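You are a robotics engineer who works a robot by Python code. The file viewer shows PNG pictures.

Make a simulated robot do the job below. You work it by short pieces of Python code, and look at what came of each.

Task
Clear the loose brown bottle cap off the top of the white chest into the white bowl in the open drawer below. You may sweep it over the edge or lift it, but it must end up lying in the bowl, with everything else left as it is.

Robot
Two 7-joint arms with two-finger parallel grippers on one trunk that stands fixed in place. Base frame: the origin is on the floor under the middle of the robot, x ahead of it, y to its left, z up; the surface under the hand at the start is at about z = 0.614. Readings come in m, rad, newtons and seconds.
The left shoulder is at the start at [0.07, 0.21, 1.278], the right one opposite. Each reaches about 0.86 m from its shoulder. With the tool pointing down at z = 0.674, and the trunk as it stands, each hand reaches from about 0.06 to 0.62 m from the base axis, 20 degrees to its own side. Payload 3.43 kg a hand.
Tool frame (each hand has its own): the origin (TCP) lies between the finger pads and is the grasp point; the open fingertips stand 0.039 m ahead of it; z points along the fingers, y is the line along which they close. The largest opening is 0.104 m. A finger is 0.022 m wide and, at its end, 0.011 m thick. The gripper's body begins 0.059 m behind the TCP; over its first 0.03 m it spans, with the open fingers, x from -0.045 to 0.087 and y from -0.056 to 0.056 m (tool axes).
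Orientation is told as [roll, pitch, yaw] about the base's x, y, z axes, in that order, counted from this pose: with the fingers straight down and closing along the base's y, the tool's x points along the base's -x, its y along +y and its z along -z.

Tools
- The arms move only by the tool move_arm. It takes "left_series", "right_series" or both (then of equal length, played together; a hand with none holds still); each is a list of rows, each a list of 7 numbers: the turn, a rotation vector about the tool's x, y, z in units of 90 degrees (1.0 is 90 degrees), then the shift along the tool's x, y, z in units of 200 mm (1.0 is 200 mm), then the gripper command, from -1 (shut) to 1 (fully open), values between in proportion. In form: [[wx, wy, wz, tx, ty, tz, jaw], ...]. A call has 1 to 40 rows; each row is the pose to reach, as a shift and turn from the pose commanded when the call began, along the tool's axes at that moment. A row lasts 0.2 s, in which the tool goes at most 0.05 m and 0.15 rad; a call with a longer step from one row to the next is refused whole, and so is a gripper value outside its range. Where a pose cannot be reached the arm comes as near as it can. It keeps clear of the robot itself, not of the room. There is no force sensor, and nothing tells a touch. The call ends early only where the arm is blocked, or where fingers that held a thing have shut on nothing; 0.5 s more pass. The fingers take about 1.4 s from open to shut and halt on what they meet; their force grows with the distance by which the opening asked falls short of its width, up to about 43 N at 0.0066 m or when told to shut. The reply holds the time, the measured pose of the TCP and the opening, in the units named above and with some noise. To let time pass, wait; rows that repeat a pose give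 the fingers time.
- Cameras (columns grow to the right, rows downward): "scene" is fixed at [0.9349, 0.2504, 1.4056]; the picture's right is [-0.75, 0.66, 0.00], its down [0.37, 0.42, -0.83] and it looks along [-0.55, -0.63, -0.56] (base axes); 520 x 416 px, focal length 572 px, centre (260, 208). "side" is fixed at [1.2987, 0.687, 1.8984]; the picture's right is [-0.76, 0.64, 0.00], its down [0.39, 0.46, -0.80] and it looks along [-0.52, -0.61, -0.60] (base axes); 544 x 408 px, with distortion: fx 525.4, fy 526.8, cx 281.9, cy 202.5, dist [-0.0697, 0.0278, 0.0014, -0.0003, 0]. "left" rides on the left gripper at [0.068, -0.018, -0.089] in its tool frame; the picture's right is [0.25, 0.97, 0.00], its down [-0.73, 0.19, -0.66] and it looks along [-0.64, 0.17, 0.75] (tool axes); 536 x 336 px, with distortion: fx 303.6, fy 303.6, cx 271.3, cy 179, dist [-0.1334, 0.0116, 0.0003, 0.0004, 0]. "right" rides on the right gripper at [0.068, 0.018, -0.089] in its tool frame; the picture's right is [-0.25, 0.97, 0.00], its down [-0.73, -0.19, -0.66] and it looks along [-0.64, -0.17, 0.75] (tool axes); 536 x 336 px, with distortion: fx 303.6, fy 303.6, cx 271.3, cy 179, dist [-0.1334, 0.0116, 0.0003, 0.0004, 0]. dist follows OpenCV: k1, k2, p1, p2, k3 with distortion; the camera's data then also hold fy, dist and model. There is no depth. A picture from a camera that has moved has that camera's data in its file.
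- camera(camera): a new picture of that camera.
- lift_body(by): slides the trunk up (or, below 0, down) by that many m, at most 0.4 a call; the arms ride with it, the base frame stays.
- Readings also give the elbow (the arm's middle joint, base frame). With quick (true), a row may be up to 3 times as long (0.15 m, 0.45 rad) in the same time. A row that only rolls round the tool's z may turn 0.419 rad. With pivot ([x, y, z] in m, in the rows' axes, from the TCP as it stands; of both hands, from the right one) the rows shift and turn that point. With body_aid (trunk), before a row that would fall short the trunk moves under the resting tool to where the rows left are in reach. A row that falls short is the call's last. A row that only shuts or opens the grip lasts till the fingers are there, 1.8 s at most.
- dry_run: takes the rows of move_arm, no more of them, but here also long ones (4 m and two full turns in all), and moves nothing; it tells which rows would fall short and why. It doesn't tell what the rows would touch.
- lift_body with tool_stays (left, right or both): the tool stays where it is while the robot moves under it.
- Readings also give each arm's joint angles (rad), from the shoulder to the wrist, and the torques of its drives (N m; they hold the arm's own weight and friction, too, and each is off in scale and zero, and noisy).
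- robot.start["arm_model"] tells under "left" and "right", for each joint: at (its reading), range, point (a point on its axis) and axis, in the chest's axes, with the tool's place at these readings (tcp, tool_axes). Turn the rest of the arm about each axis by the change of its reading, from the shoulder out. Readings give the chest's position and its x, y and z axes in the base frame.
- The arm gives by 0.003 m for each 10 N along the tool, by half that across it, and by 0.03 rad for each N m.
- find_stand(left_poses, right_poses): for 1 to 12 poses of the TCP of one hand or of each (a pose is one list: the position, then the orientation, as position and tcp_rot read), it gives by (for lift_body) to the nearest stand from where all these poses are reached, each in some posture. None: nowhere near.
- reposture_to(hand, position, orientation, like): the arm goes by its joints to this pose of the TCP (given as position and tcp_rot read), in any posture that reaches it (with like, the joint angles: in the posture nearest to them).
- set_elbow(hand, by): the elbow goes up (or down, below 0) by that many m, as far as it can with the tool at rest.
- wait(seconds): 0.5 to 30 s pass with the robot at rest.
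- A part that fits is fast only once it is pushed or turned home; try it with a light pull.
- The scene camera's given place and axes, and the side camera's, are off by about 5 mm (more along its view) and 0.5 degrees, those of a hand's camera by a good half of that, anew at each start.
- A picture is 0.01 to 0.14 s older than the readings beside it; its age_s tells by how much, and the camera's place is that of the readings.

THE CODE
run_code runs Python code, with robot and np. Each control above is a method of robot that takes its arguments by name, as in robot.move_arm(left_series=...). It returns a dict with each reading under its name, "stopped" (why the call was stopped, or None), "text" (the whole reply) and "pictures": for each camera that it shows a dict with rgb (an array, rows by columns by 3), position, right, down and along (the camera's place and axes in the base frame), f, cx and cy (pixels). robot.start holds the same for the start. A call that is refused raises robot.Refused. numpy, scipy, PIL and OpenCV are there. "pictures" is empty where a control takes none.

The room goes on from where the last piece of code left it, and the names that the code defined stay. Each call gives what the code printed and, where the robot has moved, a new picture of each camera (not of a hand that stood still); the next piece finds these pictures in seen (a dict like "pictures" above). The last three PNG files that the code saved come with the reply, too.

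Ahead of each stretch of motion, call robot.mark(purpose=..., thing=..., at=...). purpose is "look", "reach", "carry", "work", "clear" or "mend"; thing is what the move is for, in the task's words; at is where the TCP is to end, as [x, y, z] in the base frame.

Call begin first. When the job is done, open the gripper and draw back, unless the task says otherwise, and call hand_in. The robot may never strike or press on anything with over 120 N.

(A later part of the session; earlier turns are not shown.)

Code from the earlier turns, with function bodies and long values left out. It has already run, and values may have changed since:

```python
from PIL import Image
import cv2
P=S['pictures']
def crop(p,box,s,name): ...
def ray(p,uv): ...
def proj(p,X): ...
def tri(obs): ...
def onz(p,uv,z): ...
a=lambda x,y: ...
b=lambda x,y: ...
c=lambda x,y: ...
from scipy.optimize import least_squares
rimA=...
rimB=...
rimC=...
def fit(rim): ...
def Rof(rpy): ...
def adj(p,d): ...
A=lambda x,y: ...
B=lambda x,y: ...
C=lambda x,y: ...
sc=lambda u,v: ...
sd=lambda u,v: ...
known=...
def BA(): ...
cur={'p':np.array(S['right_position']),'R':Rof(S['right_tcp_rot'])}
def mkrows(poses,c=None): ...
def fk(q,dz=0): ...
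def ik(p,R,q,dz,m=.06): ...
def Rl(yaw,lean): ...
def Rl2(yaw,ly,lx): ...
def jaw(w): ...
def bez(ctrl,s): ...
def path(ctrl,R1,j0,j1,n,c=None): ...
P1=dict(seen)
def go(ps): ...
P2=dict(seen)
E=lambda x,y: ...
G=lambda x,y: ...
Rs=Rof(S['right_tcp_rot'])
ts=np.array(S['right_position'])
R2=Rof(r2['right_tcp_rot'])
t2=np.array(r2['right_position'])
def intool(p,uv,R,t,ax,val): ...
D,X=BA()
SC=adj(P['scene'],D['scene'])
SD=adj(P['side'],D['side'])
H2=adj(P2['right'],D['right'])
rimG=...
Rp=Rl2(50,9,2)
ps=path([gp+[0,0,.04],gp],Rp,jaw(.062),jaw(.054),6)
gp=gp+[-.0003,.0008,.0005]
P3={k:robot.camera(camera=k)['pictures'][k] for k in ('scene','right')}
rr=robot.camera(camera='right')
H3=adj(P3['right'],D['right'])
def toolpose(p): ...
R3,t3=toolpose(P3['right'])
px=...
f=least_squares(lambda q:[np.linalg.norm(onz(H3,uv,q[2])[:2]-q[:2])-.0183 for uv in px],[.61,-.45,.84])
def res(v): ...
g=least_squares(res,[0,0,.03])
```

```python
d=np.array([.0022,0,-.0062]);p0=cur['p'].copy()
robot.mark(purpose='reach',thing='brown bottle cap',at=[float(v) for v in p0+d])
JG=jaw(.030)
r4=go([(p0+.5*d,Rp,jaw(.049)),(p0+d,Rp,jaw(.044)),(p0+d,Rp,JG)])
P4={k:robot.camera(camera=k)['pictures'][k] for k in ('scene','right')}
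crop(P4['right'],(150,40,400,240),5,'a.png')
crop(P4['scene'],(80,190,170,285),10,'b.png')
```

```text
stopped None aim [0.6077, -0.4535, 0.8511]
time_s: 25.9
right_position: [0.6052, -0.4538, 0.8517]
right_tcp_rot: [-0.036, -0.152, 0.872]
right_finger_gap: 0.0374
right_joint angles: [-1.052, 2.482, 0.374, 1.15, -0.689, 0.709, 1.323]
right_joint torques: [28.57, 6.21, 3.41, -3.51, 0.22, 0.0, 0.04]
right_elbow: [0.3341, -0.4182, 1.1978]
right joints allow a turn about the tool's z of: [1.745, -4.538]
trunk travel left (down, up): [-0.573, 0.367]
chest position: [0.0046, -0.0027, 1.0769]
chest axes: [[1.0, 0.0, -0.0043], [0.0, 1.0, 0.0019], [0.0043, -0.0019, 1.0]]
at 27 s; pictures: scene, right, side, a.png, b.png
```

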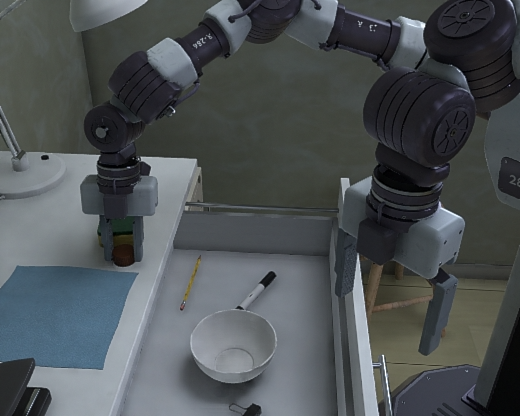

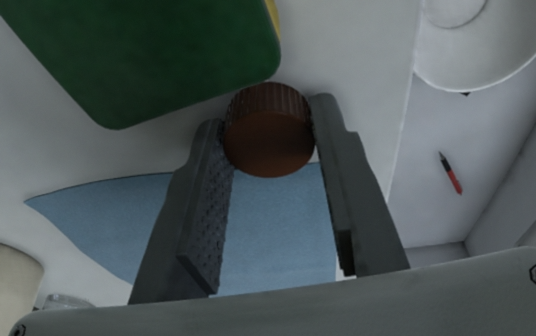

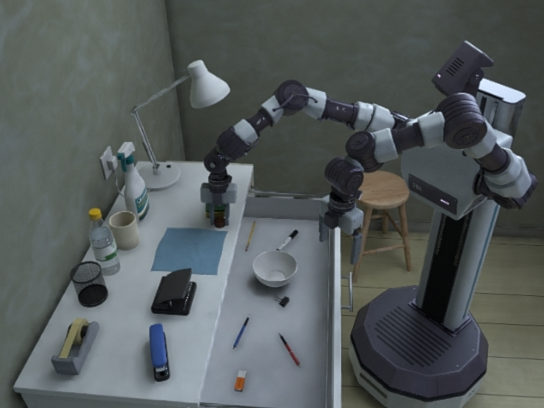

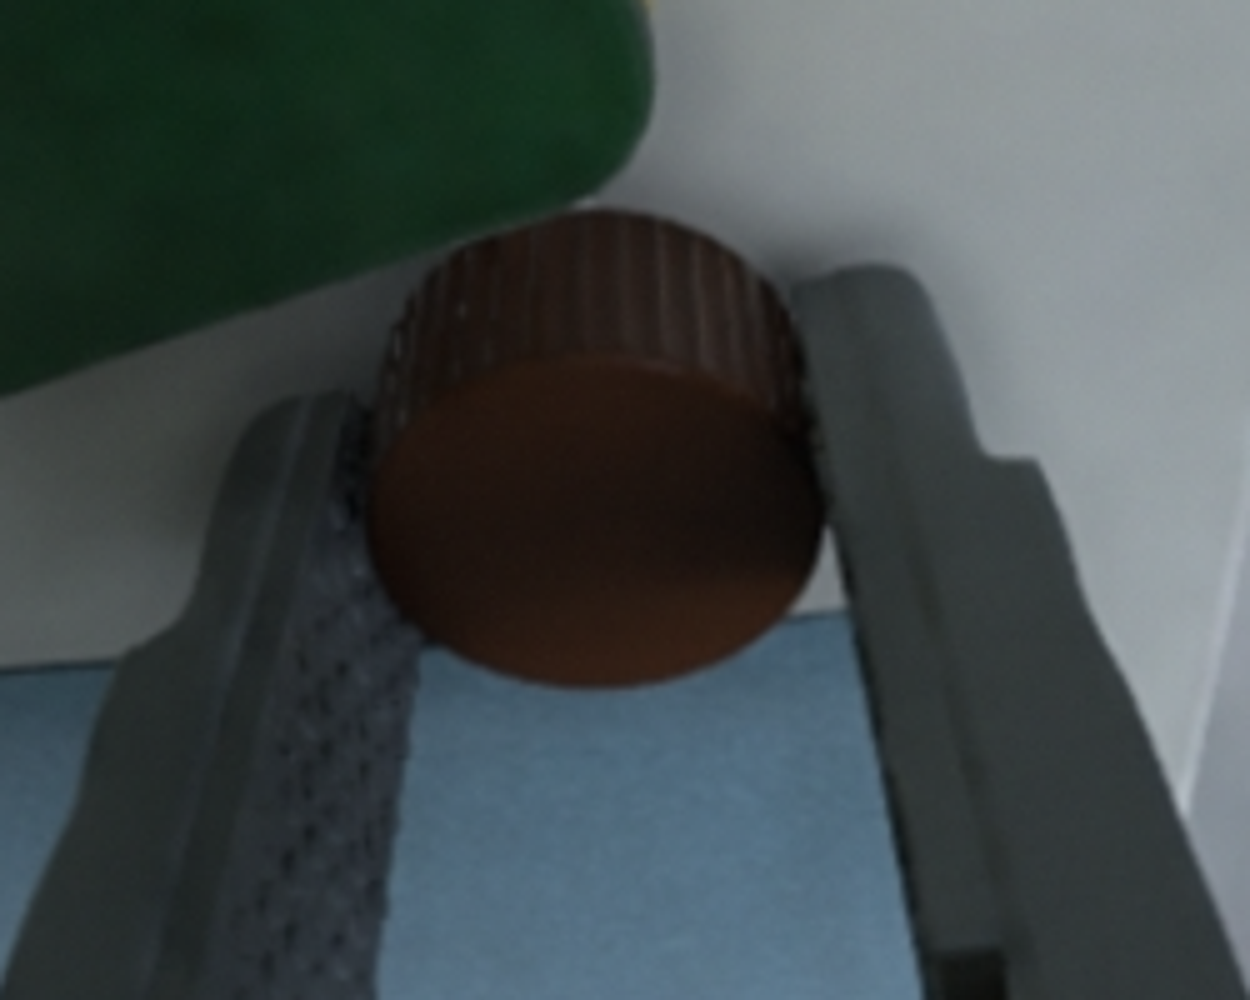

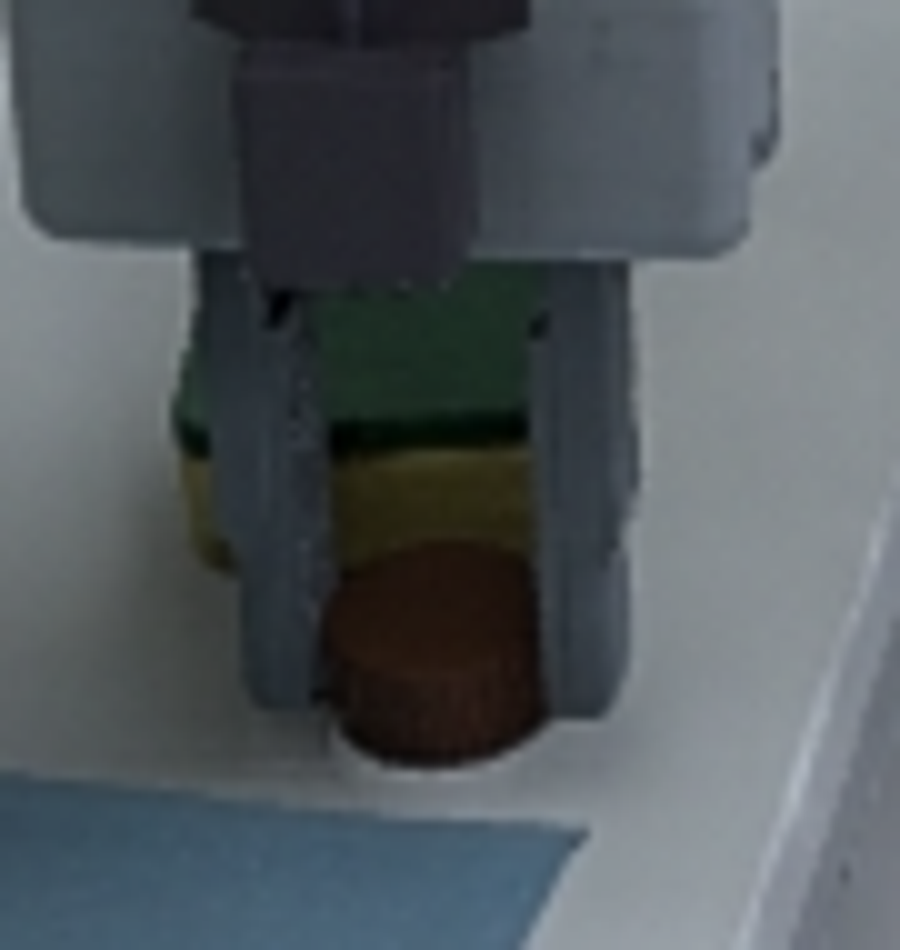

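```python
p0=cur['p'].copy();ob=np.array([.498,-.306,.765])
ps=path([p0+[0,0,.085],[.51,-.32,.94],[.498,-.306,.88],ob],Rp,JG,JG,14)
for p,_,_ in ps: print(p,round(float((p[:2]-[.66,-.321])@[-.698,.716]),3))
t=robot.dry_run(right_series=mkrows(ps))['text'];print(t)
if 'every row' in t:
    robot.mark(purpose='carry',thing='brown bottle cap',at=[.498,-.306,.657])
    r5=go(ps)
```

```text
[ 0.6071 -0.4527  0.8614] -0.057
[ 0.6042 -0.4487  0.8757] -0.052
[ 0.5972 -0.4392  0.8908] -0.041
[ 0.5858 -0.4237  0.9037] -0.022
[ 0.5706 -0.4031  0.9118] 0.004
[ 0.5535 -0.3799  0.9134] 0.032
[ 0.5368 -0.3573  0.9075] 0.06
[ 0.5223 -0.338   0.8944] 0.084
[ 0.5114 -0.3235  0.875 ] 0.102
[ 0.5043 -0.3141  0.8512] 0.114
[ 0.5004 -0.309   0.8254] 0.12
[ 0.4986 -0.3068  0.8003] 0.123
[ 0.4981 -0.3061  0.7792] 0.124
[ 0.498 -0.306  0.765] 0.124
every row is in reach
stopped None aim [0.498, -0.306, 0.765]
time_s: 34.2
right_position: [0.4967, -0.3038, 0.7633]
right_tcp_rot: [-0.036, -0.152, 0.872]
right_finger_gap: 0.0374
right_joint angles: [-1.068, 2.419, 0.503, 1.89, -0.642, 0.087, 1.742]
right_joint torques: [25.99, 3.23, 4.97, -0.86, 0.15, 0.07, 0.02]
right_elbow: [0.3241, -0.4331, 1.1871]
right joints allow a turn about the tool's z of: [1.222, -4.712]
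trunk travel left (down, up): [-0.573, 0.367]
chest position: [0.0043, -0.0024, 1.0769]
chest axes: [[1.0, 0.0, -0.0041], [0.0, 1.0, 0.0017], [0.0041, -0.0017, 1.0]]
at 35 s; pictures: scene, right, side
```

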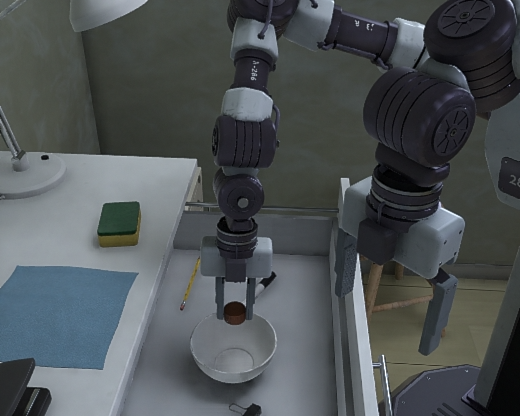

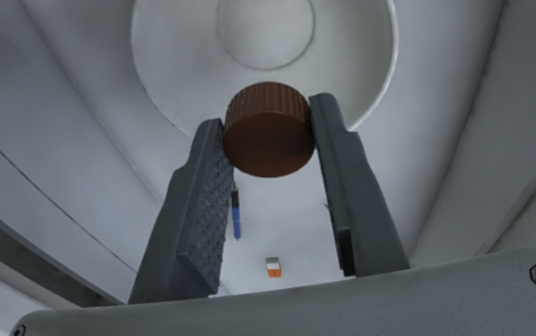

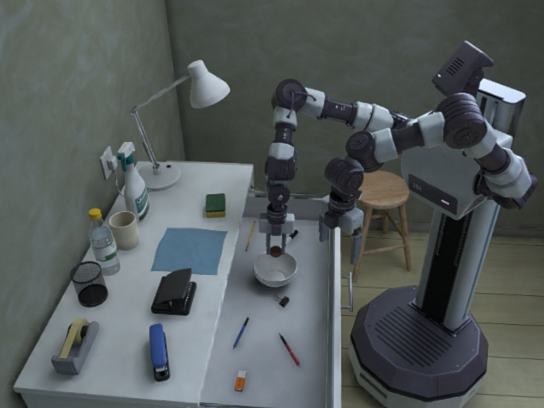

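```python
P5=dict(seen);H5=adj(P5['right'],D['right'])
ring=[(H5,uv) for uv in [(216,20),(224,47),(242,64),(266,70),(290,64),(307,47),(315,18)]]
ring+=[(SC,a(*q)[1]) for q in [(678,860),(700,815),(770,790),(835,808),(868,855)]]
ring+=[(adj(P1['right'],D['right']),G(*q)[2]) for q in [(880,160),(935,148),(992,175),(1015,235),(995,295),(960,328)]]
ring+=[(adj(P['right'],D['right']),b(*q)[1]) for q in [(825,55),(880,78),(904,135),(880,210),(810,249),(745,95)]]
fb=fit(ring);print(fb)
im=P5['right']['rgb'].copy();im=cv2.resize(im[:150,110:420],None,fx=4,fy=4,interpolation=cv2.INTER_CUBIC)
t=np.linspace(0,6.28,30)
for q in (fb[0],[0.5026,-0.3035,0.683,0.0734]):
    for u,v in proj(H5,np.c_[q[0]+q[3]*np.cos(t),q[1]+q[3]*np.sin(t),q[2]+0*t]): cv2.circle(im,(int((u-110)*4),int(v*4)),2,(255,0,0),-1)
Image.fromarray(im).save('a.png')
for z in (.76,.78,.80,.82):
    n=np.array([-.698,.716,0])
    print(z,onz(P['left'],(316,56),z)@n,onz(P1['left'],(316,62),z)@n,onz(SD,(341,380),z)@n, 'left hand',np.array([.528,-.005,0])@n)
```

```text
(array([ 0.5035, -0.3034,  0.6246,  0.0346]), np.float64(0.002035421148899187))
0.76 -0.35663136119177175 -0.352619302023425 -0.3490031199606541 left hand -0.372124
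0.78 -0.3559272758178281 -0.3517497186936843 -0.3501540871327662 left hand -0.372124
0.8 -0.3552231904438846 -0.3508801353639437 -0.3513050543048784 left hand -0.372124
0.82 -0.3545191050699411 -0.3500105520342031 -0.35245602147699057 left hand -0.372124
at 35 s; pictures: a.png
```

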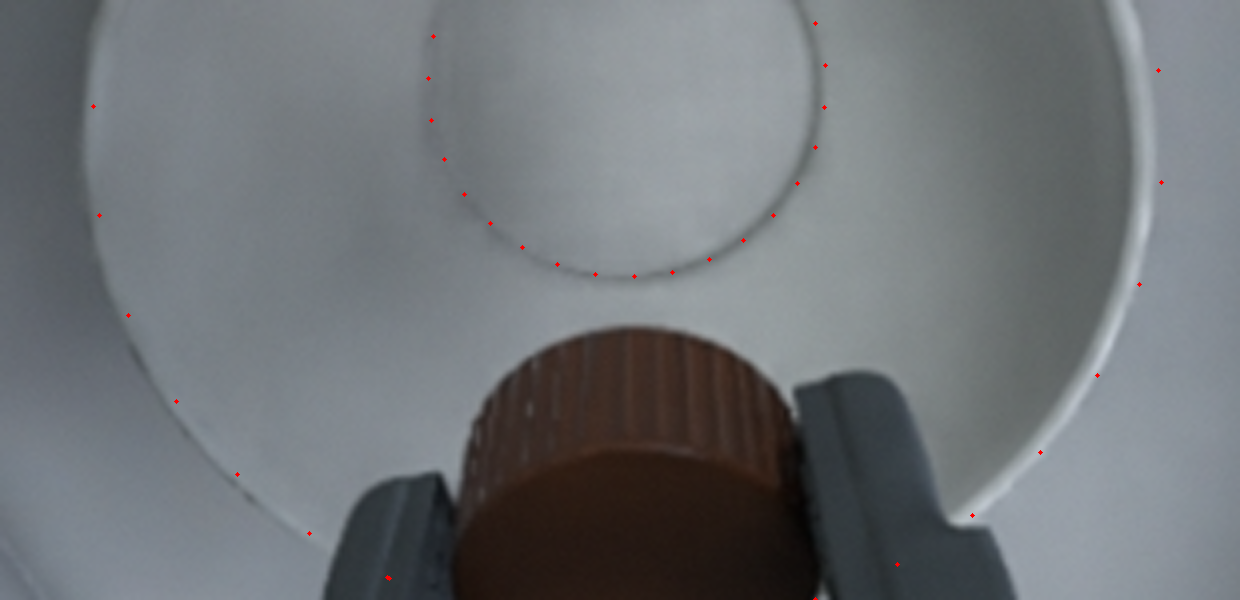

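```python
r6=robot.lift_body(by=-.1);print(r6['text'])
cur['p']=cur['p']-[0,0,.1]
P6={k:robot.camera(camera=k)['pictures'][k] for k in ('scene','right')}
crop(P6['right'],(130,20,410,240),4,'a.png')
crop(P6['scene'],(175,280,295,400),8,'b.png')
print(toolpose(P6['right'])[1])
```

```text
time_s: 39.5
left_position: [0.5278, -0.0045, 0.9056]
left_tcp_rot: [0.002, 0.002, -0.001]
left_finger_gap: 0.1039
left_joint angles: [2.466, -0.131, -2.482, 1.485, -0.555, 0.956, -3.005]
left_joint torques: [15.91, 5.27, 1.83, -5.59, 0.03, 0.03, -0.08]
left_elbow: [0.3076, 0.1451, 1.2356]
right_position: [0.4964, -0.3059, 0.6631]
right_tcp_rot: [-0.036, -0.152, 0.872]
right_finger_gap: 0.0374
right_joint angles: [-1.07, 2.416, 0.508, 1.89, -0.648, 0.087, 1.74]
right_joint torques: [24.74, 4.22, 5.67, -1.38, 0.28, -0.04, -0.02]
right_elbow: [0.3214, -0.4333, 1.0876]
trunk travel left (down, up): [-0.473, 0.467]
chest position: [0.0031, -0.0019, 0.9775]
chest axes: [[1.0, 0.0, -0.0039], [0.0, 1.0, 0.0015], [0.0039, -0.0015, 1.0]]
[ 0.495  -0.3063  0.6631]
at 41 s; pictures: scene, right, left, side, a.png, b.png
```

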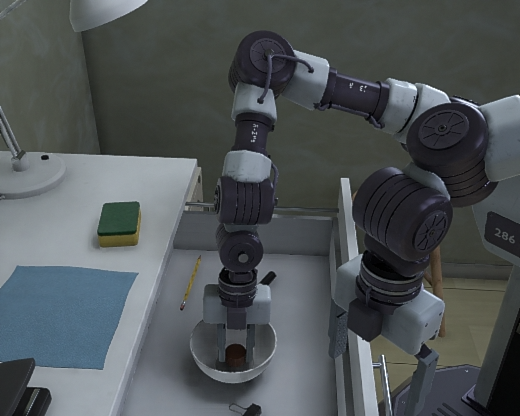

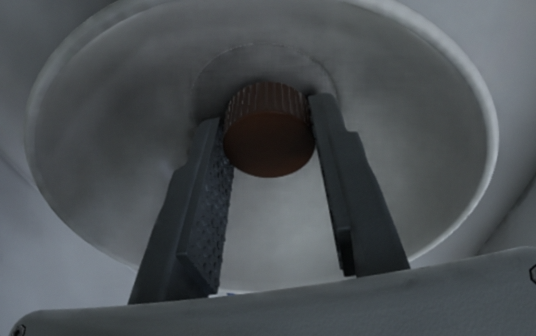

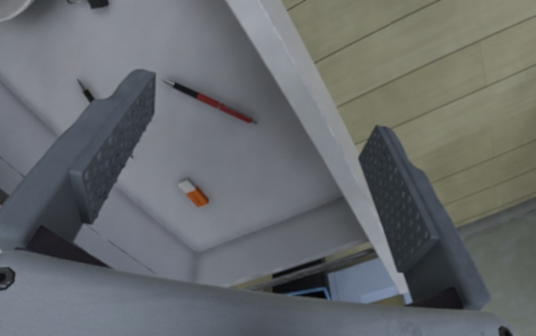

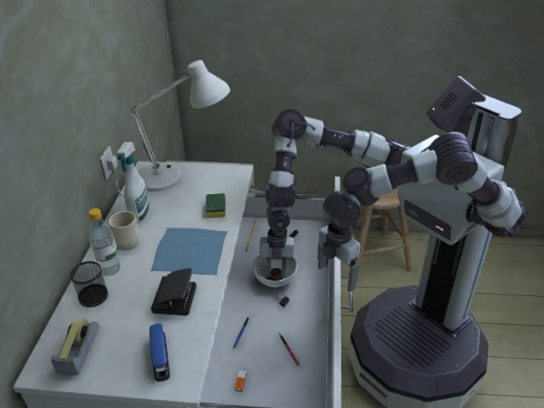

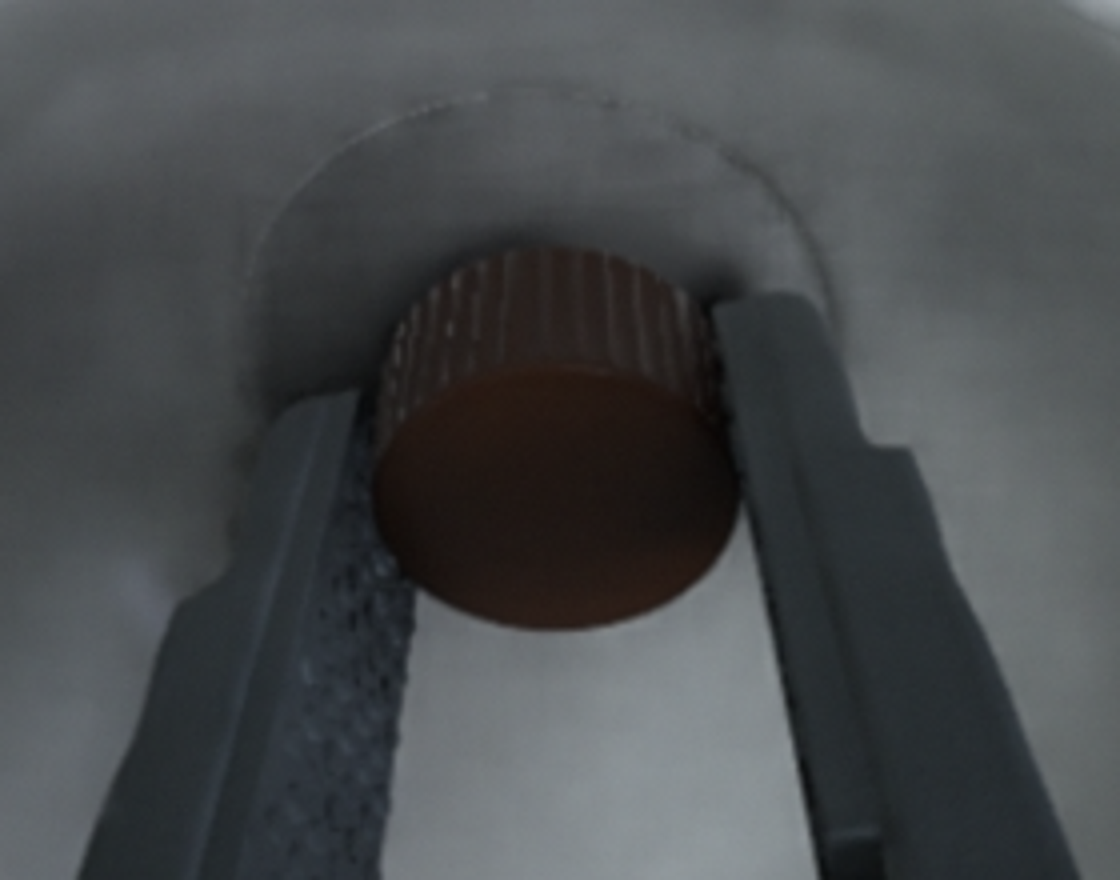

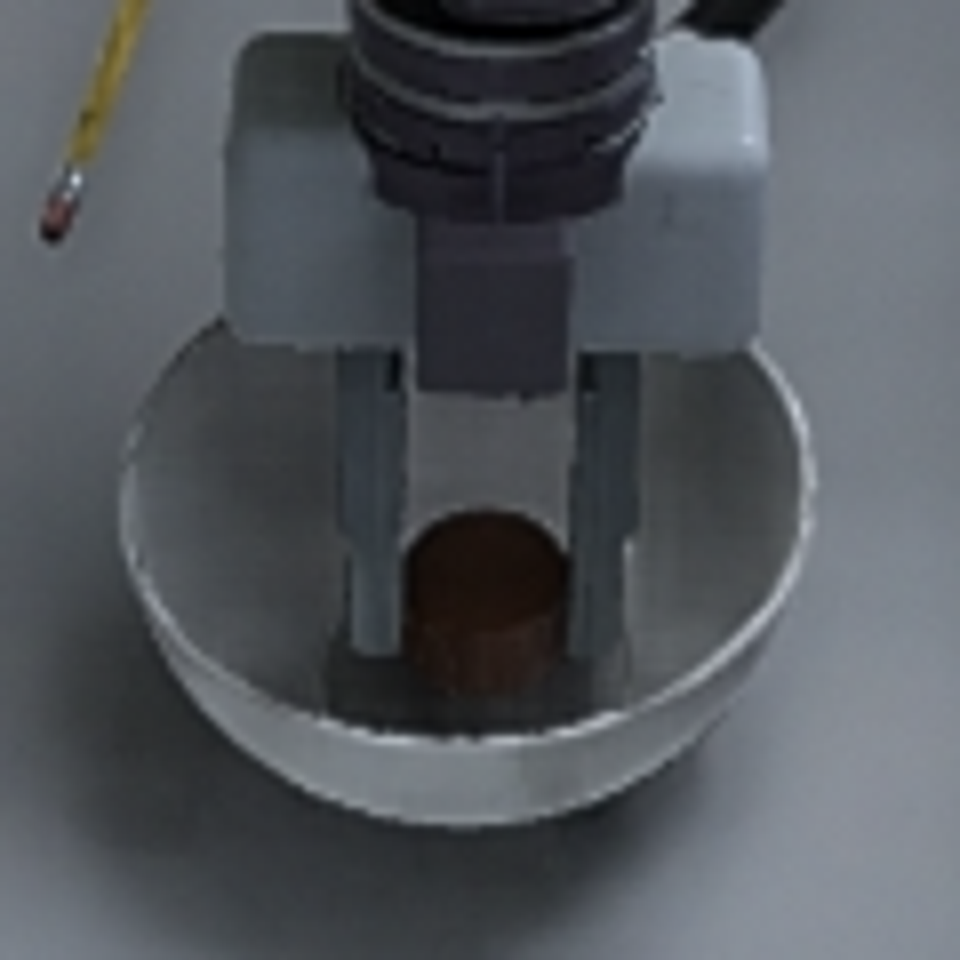

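```python
p0=cur['p'].copy();pd=p0+[.003,-.0005,-.0072];pu=np.array([.475,-.29,.90])
down=[((p0+pd)/2,Rp,JG),(pd,Rp,JG)]
ups=path([pd+[0,0,.08],pd+[0,0,.16],pu],Rp,0,0,9,c={'p':pd,'R':Rp})
ups=[(p,R,jaw(float(np.interp(p[2],[.68,.86],[.048,.104])))) for p,R,_ in ups]
out=[(pd,Rp,jaw(.048))]+ups
t=robot.dry_run(right_series=mkrows(down+out))['text'];print(t)
if 'every row' in t:
    robot.mark(purpose='carry',thing='brown bottle cap',at=[float(v) for v in pd])
    r7=go(down)
    if not r7['stopped']:
        robot.mark(purpose='clear',thing='brown bottle cap',at=[float(v) for v in pu])
        r8=go(out)
P8={k:robot.camera(camera=k)['pictures'][k] for k in ('scene','side')}
crop(P8['scene'],(175,280,295,400),6,'a.png')
Image.fromarray(np.vstack([np.hstack([P[k]['rgb'][:408,:520],P8[k]['rgb'][:408,:520]]) for k in ('scene','side')])).save('b.png')
```

```text
every row is in reach
stopped None aim [0.501, -0.3065, 0.6578]
time_s: 45.3
right_position: [0.5, -0.3061, 0.6549]
right_tcp_rot: [-0.034, -0.15, 0.872]
right_finger_gap: 0.0374
right_joint angles: [-1.093, 2.423, 0.51, 1.868, -0.635, 0.087, 1.731]
right_joint torques: [25.53, 3.86, 5.53, -1.1, 0.27, -0.15, 0.06]
right_elbow: [0.3279, -0.433, 1.0813]
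right joints allow a turn about the tool's z of: [1.222, -4.712]
trunk travel left (down, up): [-0.473, 0.467]
chest position: [0.0033, -0.0021, 0.9775]
chest axes: [[1.0, 0.0, -0.0041], [0.0, 1.0, 0.0017], [0.0041, -0.0017, 1.0]]
stopped None aim [0.475, -0.29, 0.9]
time_s: 48.4
right_position: [0.4744, -0.2896, 0.8979]
right_tcp_rot: [-0.038, -0.154, 0.871]
right_finger_gap: 0.1041
right_joint angles: [-0.522, 2.419, 0.648, 1.967, -1.023, 0.548, 1.803]
right_joint torques: [19.41, 7.22, 5.68, -3.31, 0.2, 0.02, -0.02]
right_elbow: [0.2304, -0.43, 1.2063]
right joints allow a turn about the tool's z of: [1.222, -4.887]
trunk travel left (down, up): [-0.473, 0.467]
chest position: [0.0029, -0.0021, 0.9774]
chest axes: [[1.0, 0.0, -0.0037], [0.0, 1.0, 0.0016], [0.0037, -0.0016, 1.0]]
at 50 s; pictures: scene, right, side, a.png, b.png
```

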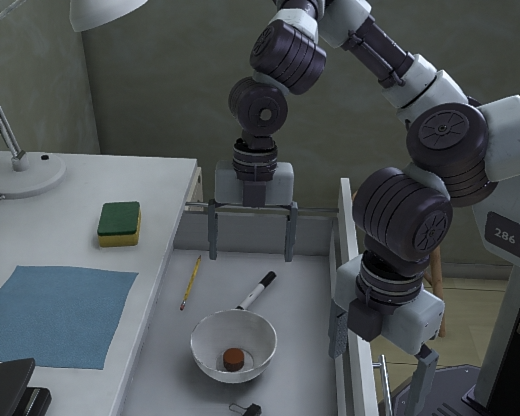

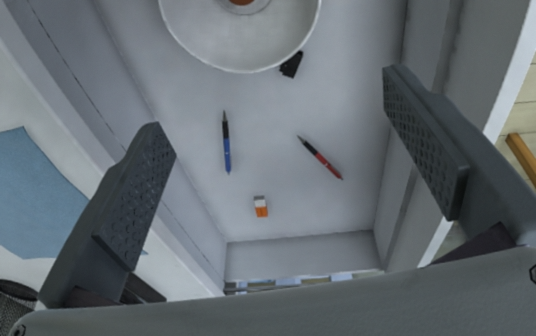

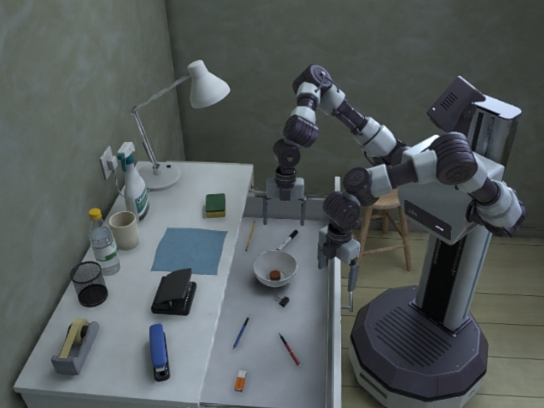

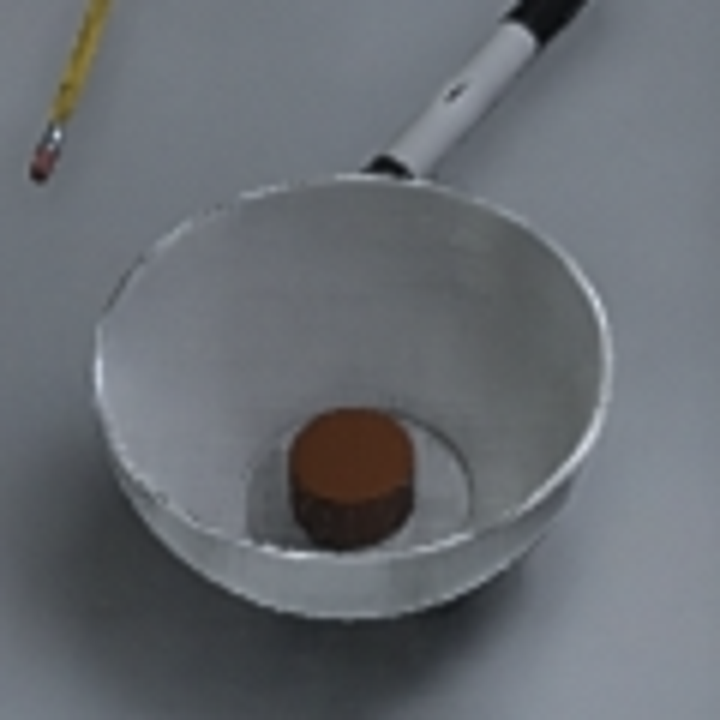

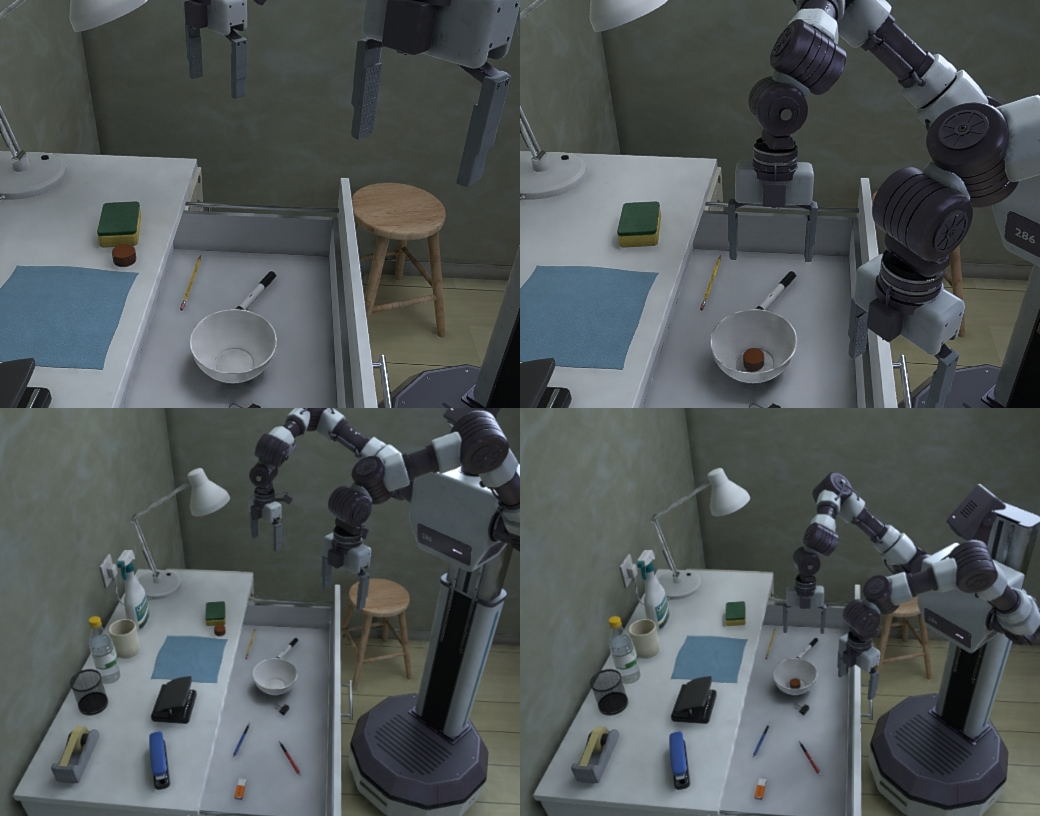

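Request:
hand_in()

```text
Handed in.
```

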